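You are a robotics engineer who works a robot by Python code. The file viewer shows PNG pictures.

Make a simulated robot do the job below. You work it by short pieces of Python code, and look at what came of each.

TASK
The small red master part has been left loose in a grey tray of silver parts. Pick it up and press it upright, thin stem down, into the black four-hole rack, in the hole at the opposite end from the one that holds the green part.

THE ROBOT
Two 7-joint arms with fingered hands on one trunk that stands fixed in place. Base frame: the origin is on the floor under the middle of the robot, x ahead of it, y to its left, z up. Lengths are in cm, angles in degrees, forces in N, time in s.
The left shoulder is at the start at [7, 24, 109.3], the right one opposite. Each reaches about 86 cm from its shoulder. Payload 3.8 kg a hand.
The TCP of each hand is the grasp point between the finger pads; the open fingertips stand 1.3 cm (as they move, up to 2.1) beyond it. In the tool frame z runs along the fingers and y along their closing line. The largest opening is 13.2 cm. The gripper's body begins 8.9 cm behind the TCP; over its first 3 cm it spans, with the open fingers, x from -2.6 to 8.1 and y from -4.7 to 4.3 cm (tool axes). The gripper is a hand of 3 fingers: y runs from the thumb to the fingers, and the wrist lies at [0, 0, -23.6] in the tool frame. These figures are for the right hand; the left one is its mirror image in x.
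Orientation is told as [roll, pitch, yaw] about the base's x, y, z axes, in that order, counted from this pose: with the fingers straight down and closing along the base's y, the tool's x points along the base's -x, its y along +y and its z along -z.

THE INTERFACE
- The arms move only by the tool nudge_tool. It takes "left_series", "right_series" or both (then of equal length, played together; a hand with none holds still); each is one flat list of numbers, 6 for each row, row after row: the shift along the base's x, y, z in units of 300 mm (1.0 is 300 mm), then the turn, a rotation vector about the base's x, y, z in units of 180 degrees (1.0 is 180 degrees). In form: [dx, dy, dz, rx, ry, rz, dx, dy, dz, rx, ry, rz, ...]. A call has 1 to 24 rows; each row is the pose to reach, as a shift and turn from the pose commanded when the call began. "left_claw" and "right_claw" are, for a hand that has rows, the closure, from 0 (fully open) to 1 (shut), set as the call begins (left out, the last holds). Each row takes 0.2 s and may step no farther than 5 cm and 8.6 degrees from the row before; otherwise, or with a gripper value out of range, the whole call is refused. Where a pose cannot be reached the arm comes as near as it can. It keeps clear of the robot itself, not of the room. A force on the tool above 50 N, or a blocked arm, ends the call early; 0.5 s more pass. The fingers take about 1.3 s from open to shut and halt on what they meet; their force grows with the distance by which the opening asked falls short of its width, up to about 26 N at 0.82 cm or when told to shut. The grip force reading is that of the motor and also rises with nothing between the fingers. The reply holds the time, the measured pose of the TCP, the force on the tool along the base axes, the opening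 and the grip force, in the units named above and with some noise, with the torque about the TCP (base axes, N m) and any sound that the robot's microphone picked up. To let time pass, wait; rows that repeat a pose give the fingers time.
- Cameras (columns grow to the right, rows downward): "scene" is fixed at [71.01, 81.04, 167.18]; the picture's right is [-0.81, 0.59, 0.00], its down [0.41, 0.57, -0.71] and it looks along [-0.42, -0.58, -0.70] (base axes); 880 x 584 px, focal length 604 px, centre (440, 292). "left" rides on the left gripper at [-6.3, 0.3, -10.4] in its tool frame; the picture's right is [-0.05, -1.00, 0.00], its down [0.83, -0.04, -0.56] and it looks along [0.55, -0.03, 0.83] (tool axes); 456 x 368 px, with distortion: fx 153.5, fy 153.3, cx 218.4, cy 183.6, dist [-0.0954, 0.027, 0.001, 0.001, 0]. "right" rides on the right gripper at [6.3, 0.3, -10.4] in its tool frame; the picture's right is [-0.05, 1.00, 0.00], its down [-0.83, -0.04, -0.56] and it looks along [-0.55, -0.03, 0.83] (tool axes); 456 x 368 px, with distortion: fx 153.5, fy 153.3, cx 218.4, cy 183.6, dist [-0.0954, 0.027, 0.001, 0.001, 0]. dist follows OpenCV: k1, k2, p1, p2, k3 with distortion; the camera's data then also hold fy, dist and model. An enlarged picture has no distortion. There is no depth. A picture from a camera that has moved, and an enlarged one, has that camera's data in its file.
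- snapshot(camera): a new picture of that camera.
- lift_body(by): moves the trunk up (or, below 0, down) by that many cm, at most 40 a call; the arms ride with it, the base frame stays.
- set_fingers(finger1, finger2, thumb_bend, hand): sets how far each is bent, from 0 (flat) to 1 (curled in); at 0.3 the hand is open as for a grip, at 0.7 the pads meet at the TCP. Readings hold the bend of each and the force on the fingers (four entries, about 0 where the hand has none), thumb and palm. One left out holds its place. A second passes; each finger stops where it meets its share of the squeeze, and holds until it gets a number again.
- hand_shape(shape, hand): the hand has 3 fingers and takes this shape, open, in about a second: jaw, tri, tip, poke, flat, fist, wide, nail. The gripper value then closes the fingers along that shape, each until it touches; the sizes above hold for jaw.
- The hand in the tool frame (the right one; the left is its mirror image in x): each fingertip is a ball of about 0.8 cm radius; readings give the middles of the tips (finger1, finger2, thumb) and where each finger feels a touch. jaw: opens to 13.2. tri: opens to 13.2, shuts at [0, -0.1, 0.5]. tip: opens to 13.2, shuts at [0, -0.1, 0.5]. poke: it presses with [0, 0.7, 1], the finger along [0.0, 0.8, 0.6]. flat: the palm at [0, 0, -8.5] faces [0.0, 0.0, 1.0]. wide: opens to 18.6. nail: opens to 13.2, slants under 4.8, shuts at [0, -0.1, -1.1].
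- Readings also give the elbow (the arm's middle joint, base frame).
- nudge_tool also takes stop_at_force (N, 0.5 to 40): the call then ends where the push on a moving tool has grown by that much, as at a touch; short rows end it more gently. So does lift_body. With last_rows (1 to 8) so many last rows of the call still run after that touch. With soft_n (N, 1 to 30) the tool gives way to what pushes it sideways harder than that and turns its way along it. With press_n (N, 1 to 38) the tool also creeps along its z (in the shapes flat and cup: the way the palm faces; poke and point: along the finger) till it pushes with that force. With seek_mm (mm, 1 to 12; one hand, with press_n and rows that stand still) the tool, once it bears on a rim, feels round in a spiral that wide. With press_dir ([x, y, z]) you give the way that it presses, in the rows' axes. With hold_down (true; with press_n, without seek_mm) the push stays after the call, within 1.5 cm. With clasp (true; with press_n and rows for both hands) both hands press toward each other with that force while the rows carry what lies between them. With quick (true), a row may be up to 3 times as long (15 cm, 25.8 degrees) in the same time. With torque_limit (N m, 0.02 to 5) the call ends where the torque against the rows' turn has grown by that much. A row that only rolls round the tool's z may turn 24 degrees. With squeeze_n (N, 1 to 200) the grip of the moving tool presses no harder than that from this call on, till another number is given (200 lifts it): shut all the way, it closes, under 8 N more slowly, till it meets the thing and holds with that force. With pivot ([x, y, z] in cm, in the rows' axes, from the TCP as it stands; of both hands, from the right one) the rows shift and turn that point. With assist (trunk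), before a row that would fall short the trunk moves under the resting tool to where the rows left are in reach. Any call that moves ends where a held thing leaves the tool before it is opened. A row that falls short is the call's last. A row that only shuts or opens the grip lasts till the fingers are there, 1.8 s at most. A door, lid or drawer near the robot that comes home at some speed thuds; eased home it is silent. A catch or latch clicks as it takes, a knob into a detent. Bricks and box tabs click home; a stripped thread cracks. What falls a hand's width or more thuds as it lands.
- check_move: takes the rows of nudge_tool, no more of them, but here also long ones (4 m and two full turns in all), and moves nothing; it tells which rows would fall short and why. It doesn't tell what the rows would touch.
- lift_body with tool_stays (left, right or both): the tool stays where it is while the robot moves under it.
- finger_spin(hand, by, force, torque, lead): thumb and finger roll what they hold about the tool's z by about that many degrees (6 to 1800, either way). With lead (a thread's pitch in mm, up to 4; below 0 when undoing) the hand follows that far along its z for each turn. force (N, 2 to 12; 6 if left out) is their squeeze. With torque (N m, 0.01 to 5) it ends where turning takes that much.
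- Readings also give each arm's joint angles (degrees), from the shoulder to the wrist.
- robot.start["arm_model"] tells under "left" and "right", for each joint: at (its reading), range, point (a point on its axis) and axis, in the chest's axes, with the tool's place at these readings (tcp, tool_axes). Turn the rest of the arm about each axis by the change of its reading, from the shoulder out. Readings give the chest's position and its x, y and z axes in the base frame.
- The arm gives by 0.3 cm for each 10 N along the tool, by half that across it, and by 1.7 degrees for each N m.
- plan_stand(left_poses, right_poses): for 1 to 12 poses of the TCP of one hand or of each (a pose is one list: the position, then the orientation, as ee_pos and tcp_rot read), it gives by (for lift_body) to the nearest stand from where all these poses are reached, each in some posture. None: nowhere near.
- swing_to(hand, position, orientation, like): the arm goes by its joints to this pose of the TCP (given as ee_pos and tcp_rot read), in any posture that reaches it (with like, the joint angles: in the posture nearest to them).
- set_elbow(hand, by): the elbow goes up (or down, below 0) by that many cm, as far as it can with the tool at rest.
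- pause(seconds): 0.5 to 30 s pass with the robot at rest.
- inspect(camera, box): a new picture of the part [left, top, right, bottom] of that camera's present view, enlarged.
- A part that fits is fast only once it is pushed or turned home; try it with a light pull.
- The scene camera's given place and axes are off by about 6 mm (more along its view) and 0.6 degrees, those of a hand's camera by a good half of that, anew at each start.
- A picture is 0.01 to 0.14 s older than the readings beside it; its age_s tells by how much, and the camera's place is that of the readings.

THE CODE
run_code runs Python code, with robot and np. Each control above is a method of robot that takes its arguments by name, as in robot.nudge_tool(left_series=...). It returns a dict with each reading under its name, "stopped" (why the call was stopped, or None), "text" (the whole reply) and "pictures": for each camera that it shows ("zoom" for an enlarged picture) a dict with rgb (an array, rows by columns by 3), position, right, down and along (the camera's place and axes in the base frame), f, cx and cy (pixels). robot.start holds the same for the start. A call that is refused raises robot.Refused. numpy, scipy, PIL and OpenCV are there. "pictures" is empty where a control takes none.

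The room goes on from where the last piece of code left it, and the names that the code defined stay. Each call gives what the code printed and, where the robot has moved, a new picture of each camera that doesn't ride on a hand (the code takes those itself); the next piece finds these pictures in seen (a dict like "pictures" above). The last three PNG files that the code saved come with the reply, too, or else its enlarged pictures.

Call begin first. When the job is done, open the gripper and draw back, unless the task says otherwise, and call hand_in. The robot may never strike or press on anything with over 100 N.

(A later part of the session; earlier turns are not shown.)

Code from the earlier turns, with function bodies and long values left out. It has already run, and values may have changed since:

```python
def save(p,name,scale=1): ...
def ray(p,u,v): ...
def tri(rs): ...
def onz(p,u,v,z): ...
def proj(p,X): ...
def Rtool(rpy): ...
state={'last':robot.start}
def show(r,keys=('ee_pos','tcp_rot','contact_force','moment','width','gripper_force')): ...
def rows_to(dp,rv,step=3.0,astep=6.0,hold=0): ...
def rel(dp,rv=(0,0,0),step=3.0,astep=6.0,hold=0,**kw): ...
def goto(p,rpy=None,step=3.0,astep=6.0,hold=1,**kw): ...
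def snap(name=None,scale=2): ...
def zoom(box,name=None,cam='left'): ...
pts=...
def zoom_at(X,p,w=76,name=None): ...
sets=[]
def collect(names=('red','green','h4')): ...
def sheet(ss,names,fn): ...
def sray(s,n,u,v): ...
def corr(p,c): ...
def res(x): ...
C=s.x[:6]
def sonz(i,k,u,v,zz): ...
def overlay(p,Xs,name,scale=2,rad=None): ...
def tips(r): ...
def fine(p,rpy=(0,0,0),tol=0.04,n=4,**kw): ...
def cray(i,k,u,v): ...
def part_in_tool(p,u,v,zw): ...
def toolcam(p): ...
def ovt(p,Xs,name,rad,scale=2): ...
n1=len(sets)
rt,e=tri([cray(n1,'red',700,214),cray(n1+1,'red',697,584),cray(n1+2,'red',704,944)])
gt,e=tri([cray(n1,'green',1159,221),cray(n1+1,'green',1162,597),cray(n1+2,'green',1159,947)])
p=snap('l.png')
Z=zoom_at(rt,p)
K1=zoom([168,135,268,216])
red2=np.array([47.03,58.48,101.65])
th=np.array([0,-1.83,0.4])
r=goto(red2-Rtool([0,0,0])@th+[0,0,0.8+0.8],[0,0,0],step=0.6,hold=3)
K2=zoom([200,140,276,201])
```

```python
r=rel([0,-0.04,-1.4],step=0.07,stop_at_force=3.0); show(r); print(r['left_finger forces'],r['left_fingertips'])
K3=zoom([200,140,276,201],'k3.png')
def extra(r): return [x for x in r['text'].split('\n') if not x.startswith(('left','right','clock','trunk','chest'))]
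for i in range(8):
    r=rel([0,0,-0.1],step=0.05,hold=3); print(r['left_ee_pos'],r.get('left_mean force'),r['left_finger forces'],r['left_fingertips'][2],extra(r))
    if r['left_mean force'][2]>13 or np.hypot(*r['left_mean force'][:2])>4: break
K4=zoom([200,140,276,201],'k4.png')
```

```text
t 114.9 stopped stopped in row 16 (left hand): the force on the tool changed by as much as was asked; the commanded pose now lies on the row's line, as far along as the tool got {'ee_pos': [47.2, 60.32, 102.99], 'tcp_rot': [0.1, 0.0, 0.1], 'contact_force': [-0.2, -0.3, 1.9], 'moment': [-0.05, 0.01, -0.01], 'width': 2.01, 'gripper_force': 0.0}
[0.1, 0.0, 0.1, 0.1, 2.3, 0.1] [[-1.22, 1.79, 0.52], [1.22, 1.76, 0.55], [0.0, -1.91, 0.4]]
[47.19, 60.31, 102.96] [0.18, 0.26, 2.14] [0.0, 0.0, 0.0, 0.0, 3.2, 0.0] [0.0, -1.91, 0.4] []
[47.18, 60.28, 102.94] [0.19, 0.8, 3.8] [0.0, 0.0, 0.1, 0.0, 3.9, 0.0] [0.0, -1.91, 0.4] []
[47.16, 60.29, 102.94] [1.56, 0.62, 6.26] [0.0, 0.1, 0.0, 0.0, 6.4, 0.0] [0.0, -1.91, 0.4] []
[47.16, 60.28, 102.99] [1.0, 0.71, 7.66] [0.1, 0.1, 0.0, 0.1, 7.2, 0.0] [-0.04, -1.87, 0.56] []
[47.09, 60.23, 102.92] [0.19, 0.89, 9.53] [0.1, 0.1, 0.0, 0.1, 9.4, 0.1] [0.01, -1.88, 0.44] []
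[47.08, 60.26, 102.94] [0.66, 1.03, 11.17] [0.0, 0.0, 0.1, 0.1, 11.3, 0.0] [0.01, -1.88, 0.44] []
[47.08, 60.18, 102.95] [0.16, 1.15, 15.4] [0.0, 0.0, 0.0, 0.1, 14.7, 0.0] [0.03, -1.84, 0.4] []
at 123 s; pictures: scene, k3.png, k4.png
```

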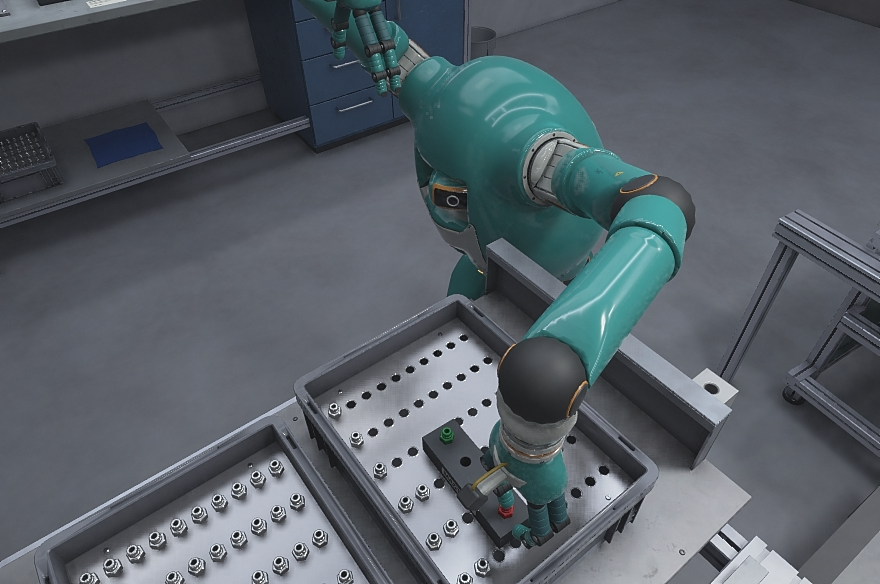

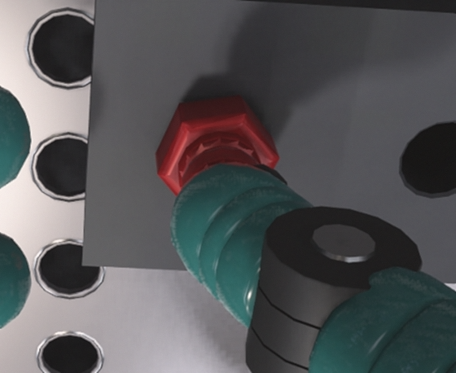

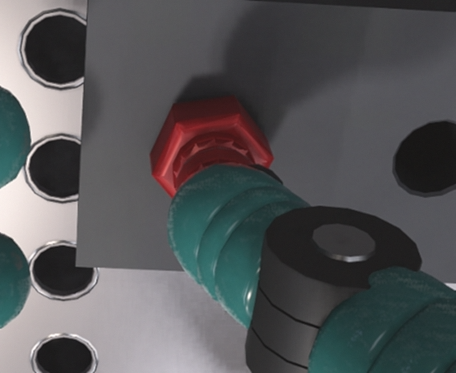

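```python
r=rel([0,0,1.2],step=0.2,hold=1); show(r)
r=rel([0,0,3],step=1,hold=1); show(r)
pts['red']=np.array([47.03,57.3,100.6]); pts['green']=np.array([46.75,47.6,100.6])
n2=len(sets)
r=goto([42,52.4,106],[0,0,0],step=2,hold=4,left_claw=0.0); collect(('red','green'))
r=goto([50,52.4,105],[0,0,0],step=2,hold=4); collect(('red','green'))
print(robot.check_move(left_series=rows_to([9,0,0],[0,0,0]))['text'])
r=goto([59,52.4,105],[0,0,0],step=2,hold=4); show(r); collect(('red','green'))
sheet(sets[n2:],['full','red','green'],'s.png')
```

```text
t 124.5 stopped None {'ee_pos': [47.06, 60.31, 103.49], 'tcp_rot': [0.1, 0.0, 0.1], 'contact_force': [0.9, 0.2, -0.5], 'moment': [0.01, 0.02, 0.02], 'width': 2.01, 'gripper_force': 0.1}
t 125.6 stopped None {'ee_pos': [47.1, 60.27, 106.4], 'tcp_rot': [0.1, 0.0, 0.1], 'contact_force': [0.3, 0.6, -0.2], 'moment': [-0.03, 0.04, 0.0], 'width': 2.06, 'gripper_force': 0.0}
left hand would fall short: row 2, 3 (row 2: joint 2 at its end (1 is at the shoulder); short by 0.4 cm and 0.0 degrees; another posture of the arm reaches the last pose; with assist the robot looks for a place from which the rows are in reach)
left fingertips at the last pose, as now bent (base frame): [[60.1, 59.9, 104.4], [57.7, 59.8, 104.4], [58.9, 44.9, 104.6]]
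t 130.6 stopped None {'ee_pos': [55.83, 52.63, 104.85], 'tcp_rot': [0.2, 0.0, 0.2], 'contact_force': [0.4, 0.6, 0.7], 'moment': [0.03, 0.02, -0.02], 'width': 13.08, 'gripper_force': 0.1}
at 131 s; pictures: scene, s.png
```

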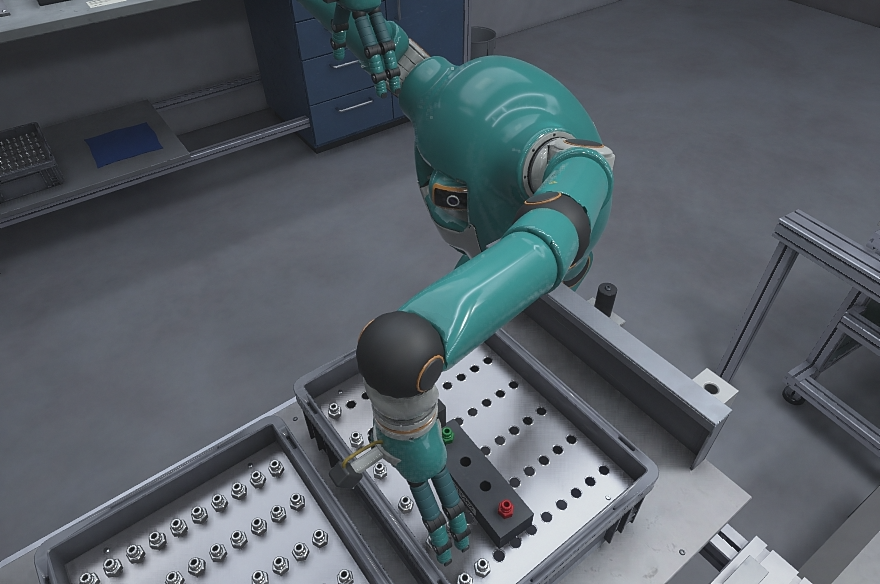

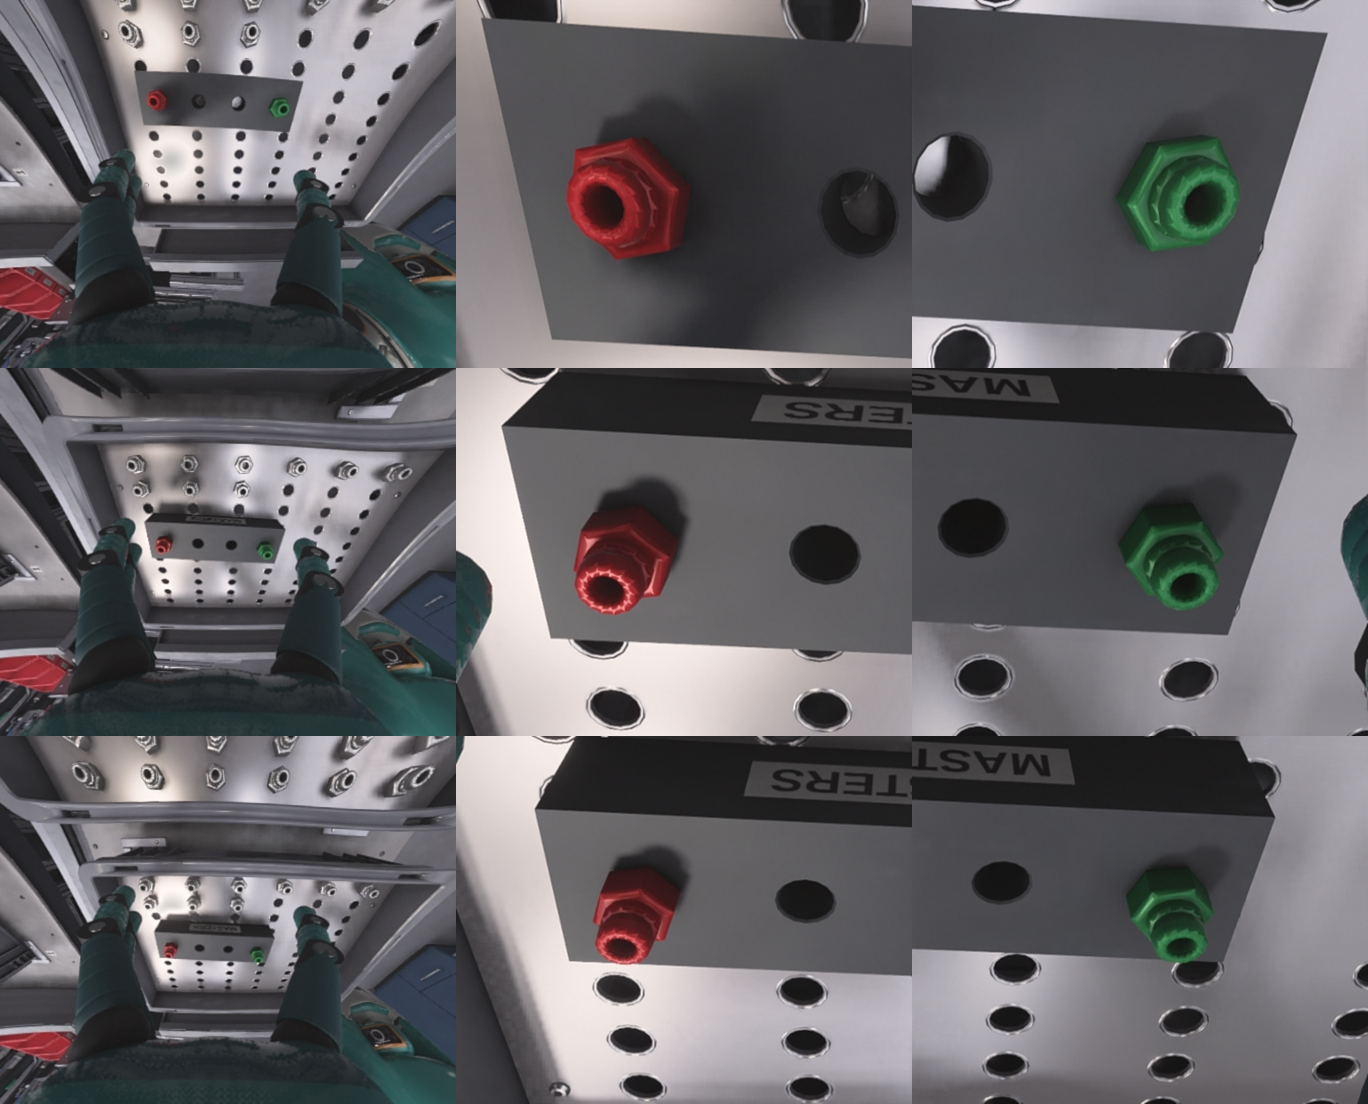

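```python
def T(k,uvs): return tri([cray(n2+i,k,u,v) for i,(u,v) in enumerate(uvs)])
for nm,k,uvs in [('redtop','red',[(602,205),(604,589),(622,948)]),('h3','red',[(858,213),(825,554),(805,900)]),('cornerA','red',[(483,18),(502,426),(537,808)]),('cornerB','red',[(553,339),(551,638),(569,961)]),
                 ('greentop','green',[(1207,203),(1188,586),(1183,946)]),('h2','green',[(952,176),(973,527),(1001,881)]),('cornerC','green',[(1327,33),(1297,434),(1274,817)]),('cornerD','green',[(1233,333),(1228,635),(1221,961)])]:
    x,e=T(k,uvs); print(nm,x.round(2),np.round(e,2))
```

```text
redtop [ 47.    58.4  101.57] [0.11 0.08 0.06]
h3 [46.89 54.52 99.75] [0.11 0.08 0.08]
cornerA [49.42 60.47 99.72] [0.12 0.1  0.07]
cornerB [44.45 60.51 99.79] [0.13 0.08 0.09]
greentop [ 46.82  46.52 101.54] [0.08 0.1  0.05]
h2 [46.86 50.53 99.74] [0.09 0.08 0.07]
cornerC [49.26 44.5  99.72] [0.06 0.07 0.05]
cornerD [44.32 44.58 99.8 ] [0.07 0.08 0.07]
at 131 s; pictures: none, as the robot has not moved
```

```python
r=goto([50,50,112],[0,0,0],step=2,hold=1,left_claw=0.0); show(r)
r=goto([34,38,117],[0,0,0],step=2.5,hold=3); show(r)
r=robot.pause(seconds=1.5)
F=zoom([330,390,570,570],'f1.png',cam='scene'); F2=zoom([470,480,550,533],'f2.png',cam='scene')
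```

```text
t 131.9 stopped None {'ee_pos': [49.78, 49.81, 112.26], 'tcp_rot': [0.3, -0.1, 0.2], 'contact_force': [0.9, -0.2, 1.3], 'moment': [-0.01, -0.02, 0.01], 'width': 13.08, 'gripper_force': 0.0}
t 134.5 stopped None {'ee_pos': [33.92, 38.1, 116.86], 'tcp_rot': [-0.3, -0.1, 0.0], 'contact_force': [0.1, -0.3, -0.1], 'moment': [-0.01, 0.02, 0.02], 'width': 13.08, 'gripper_force': 0.0}
at 136 s; pictures: scene, f1.png, f2.png
```

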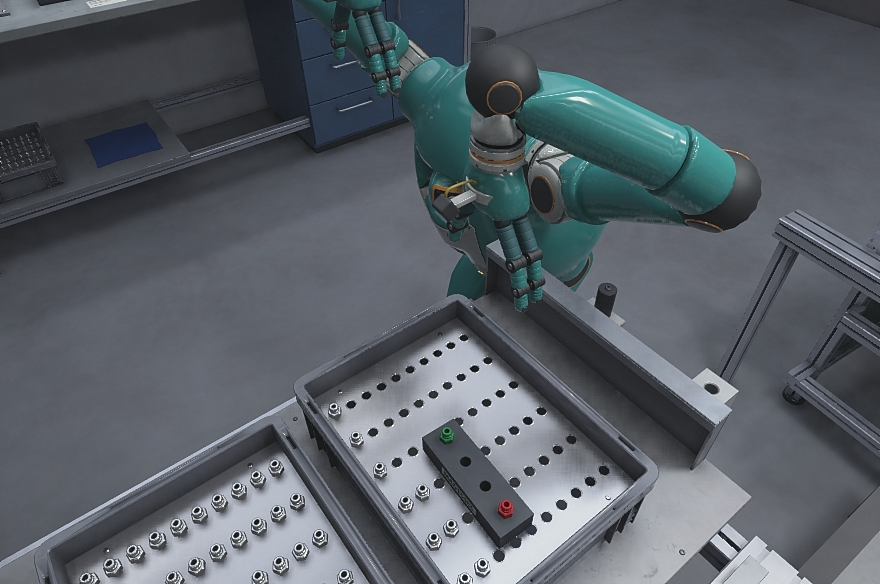

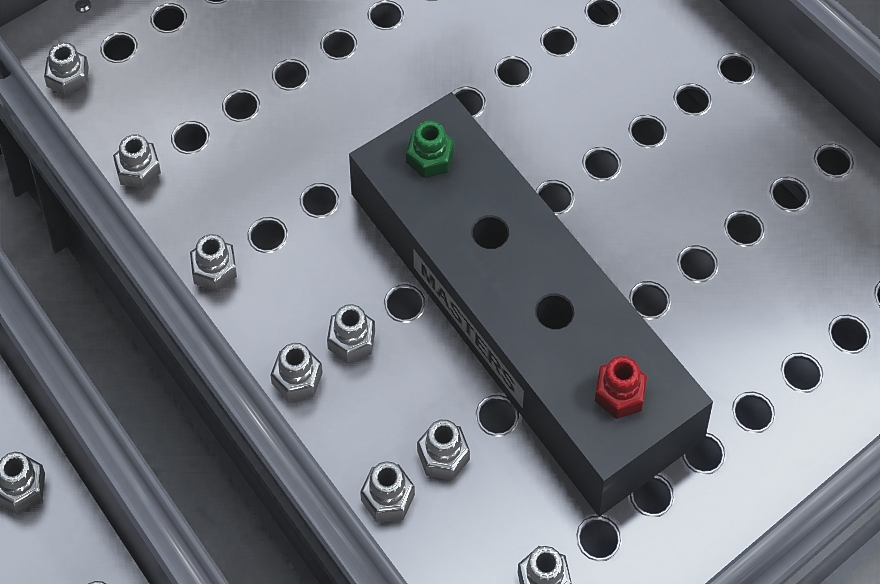

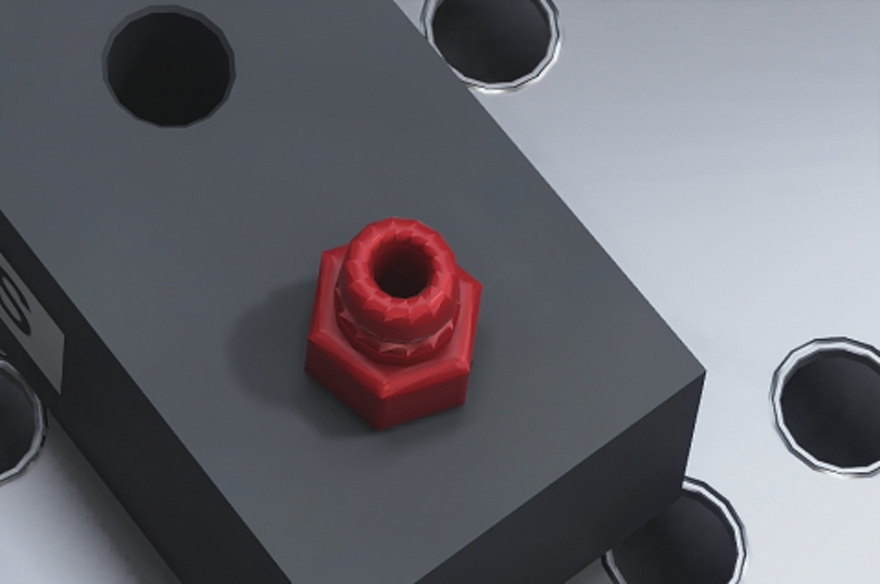

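Request:
hand_in()

```text
Handed in.
```

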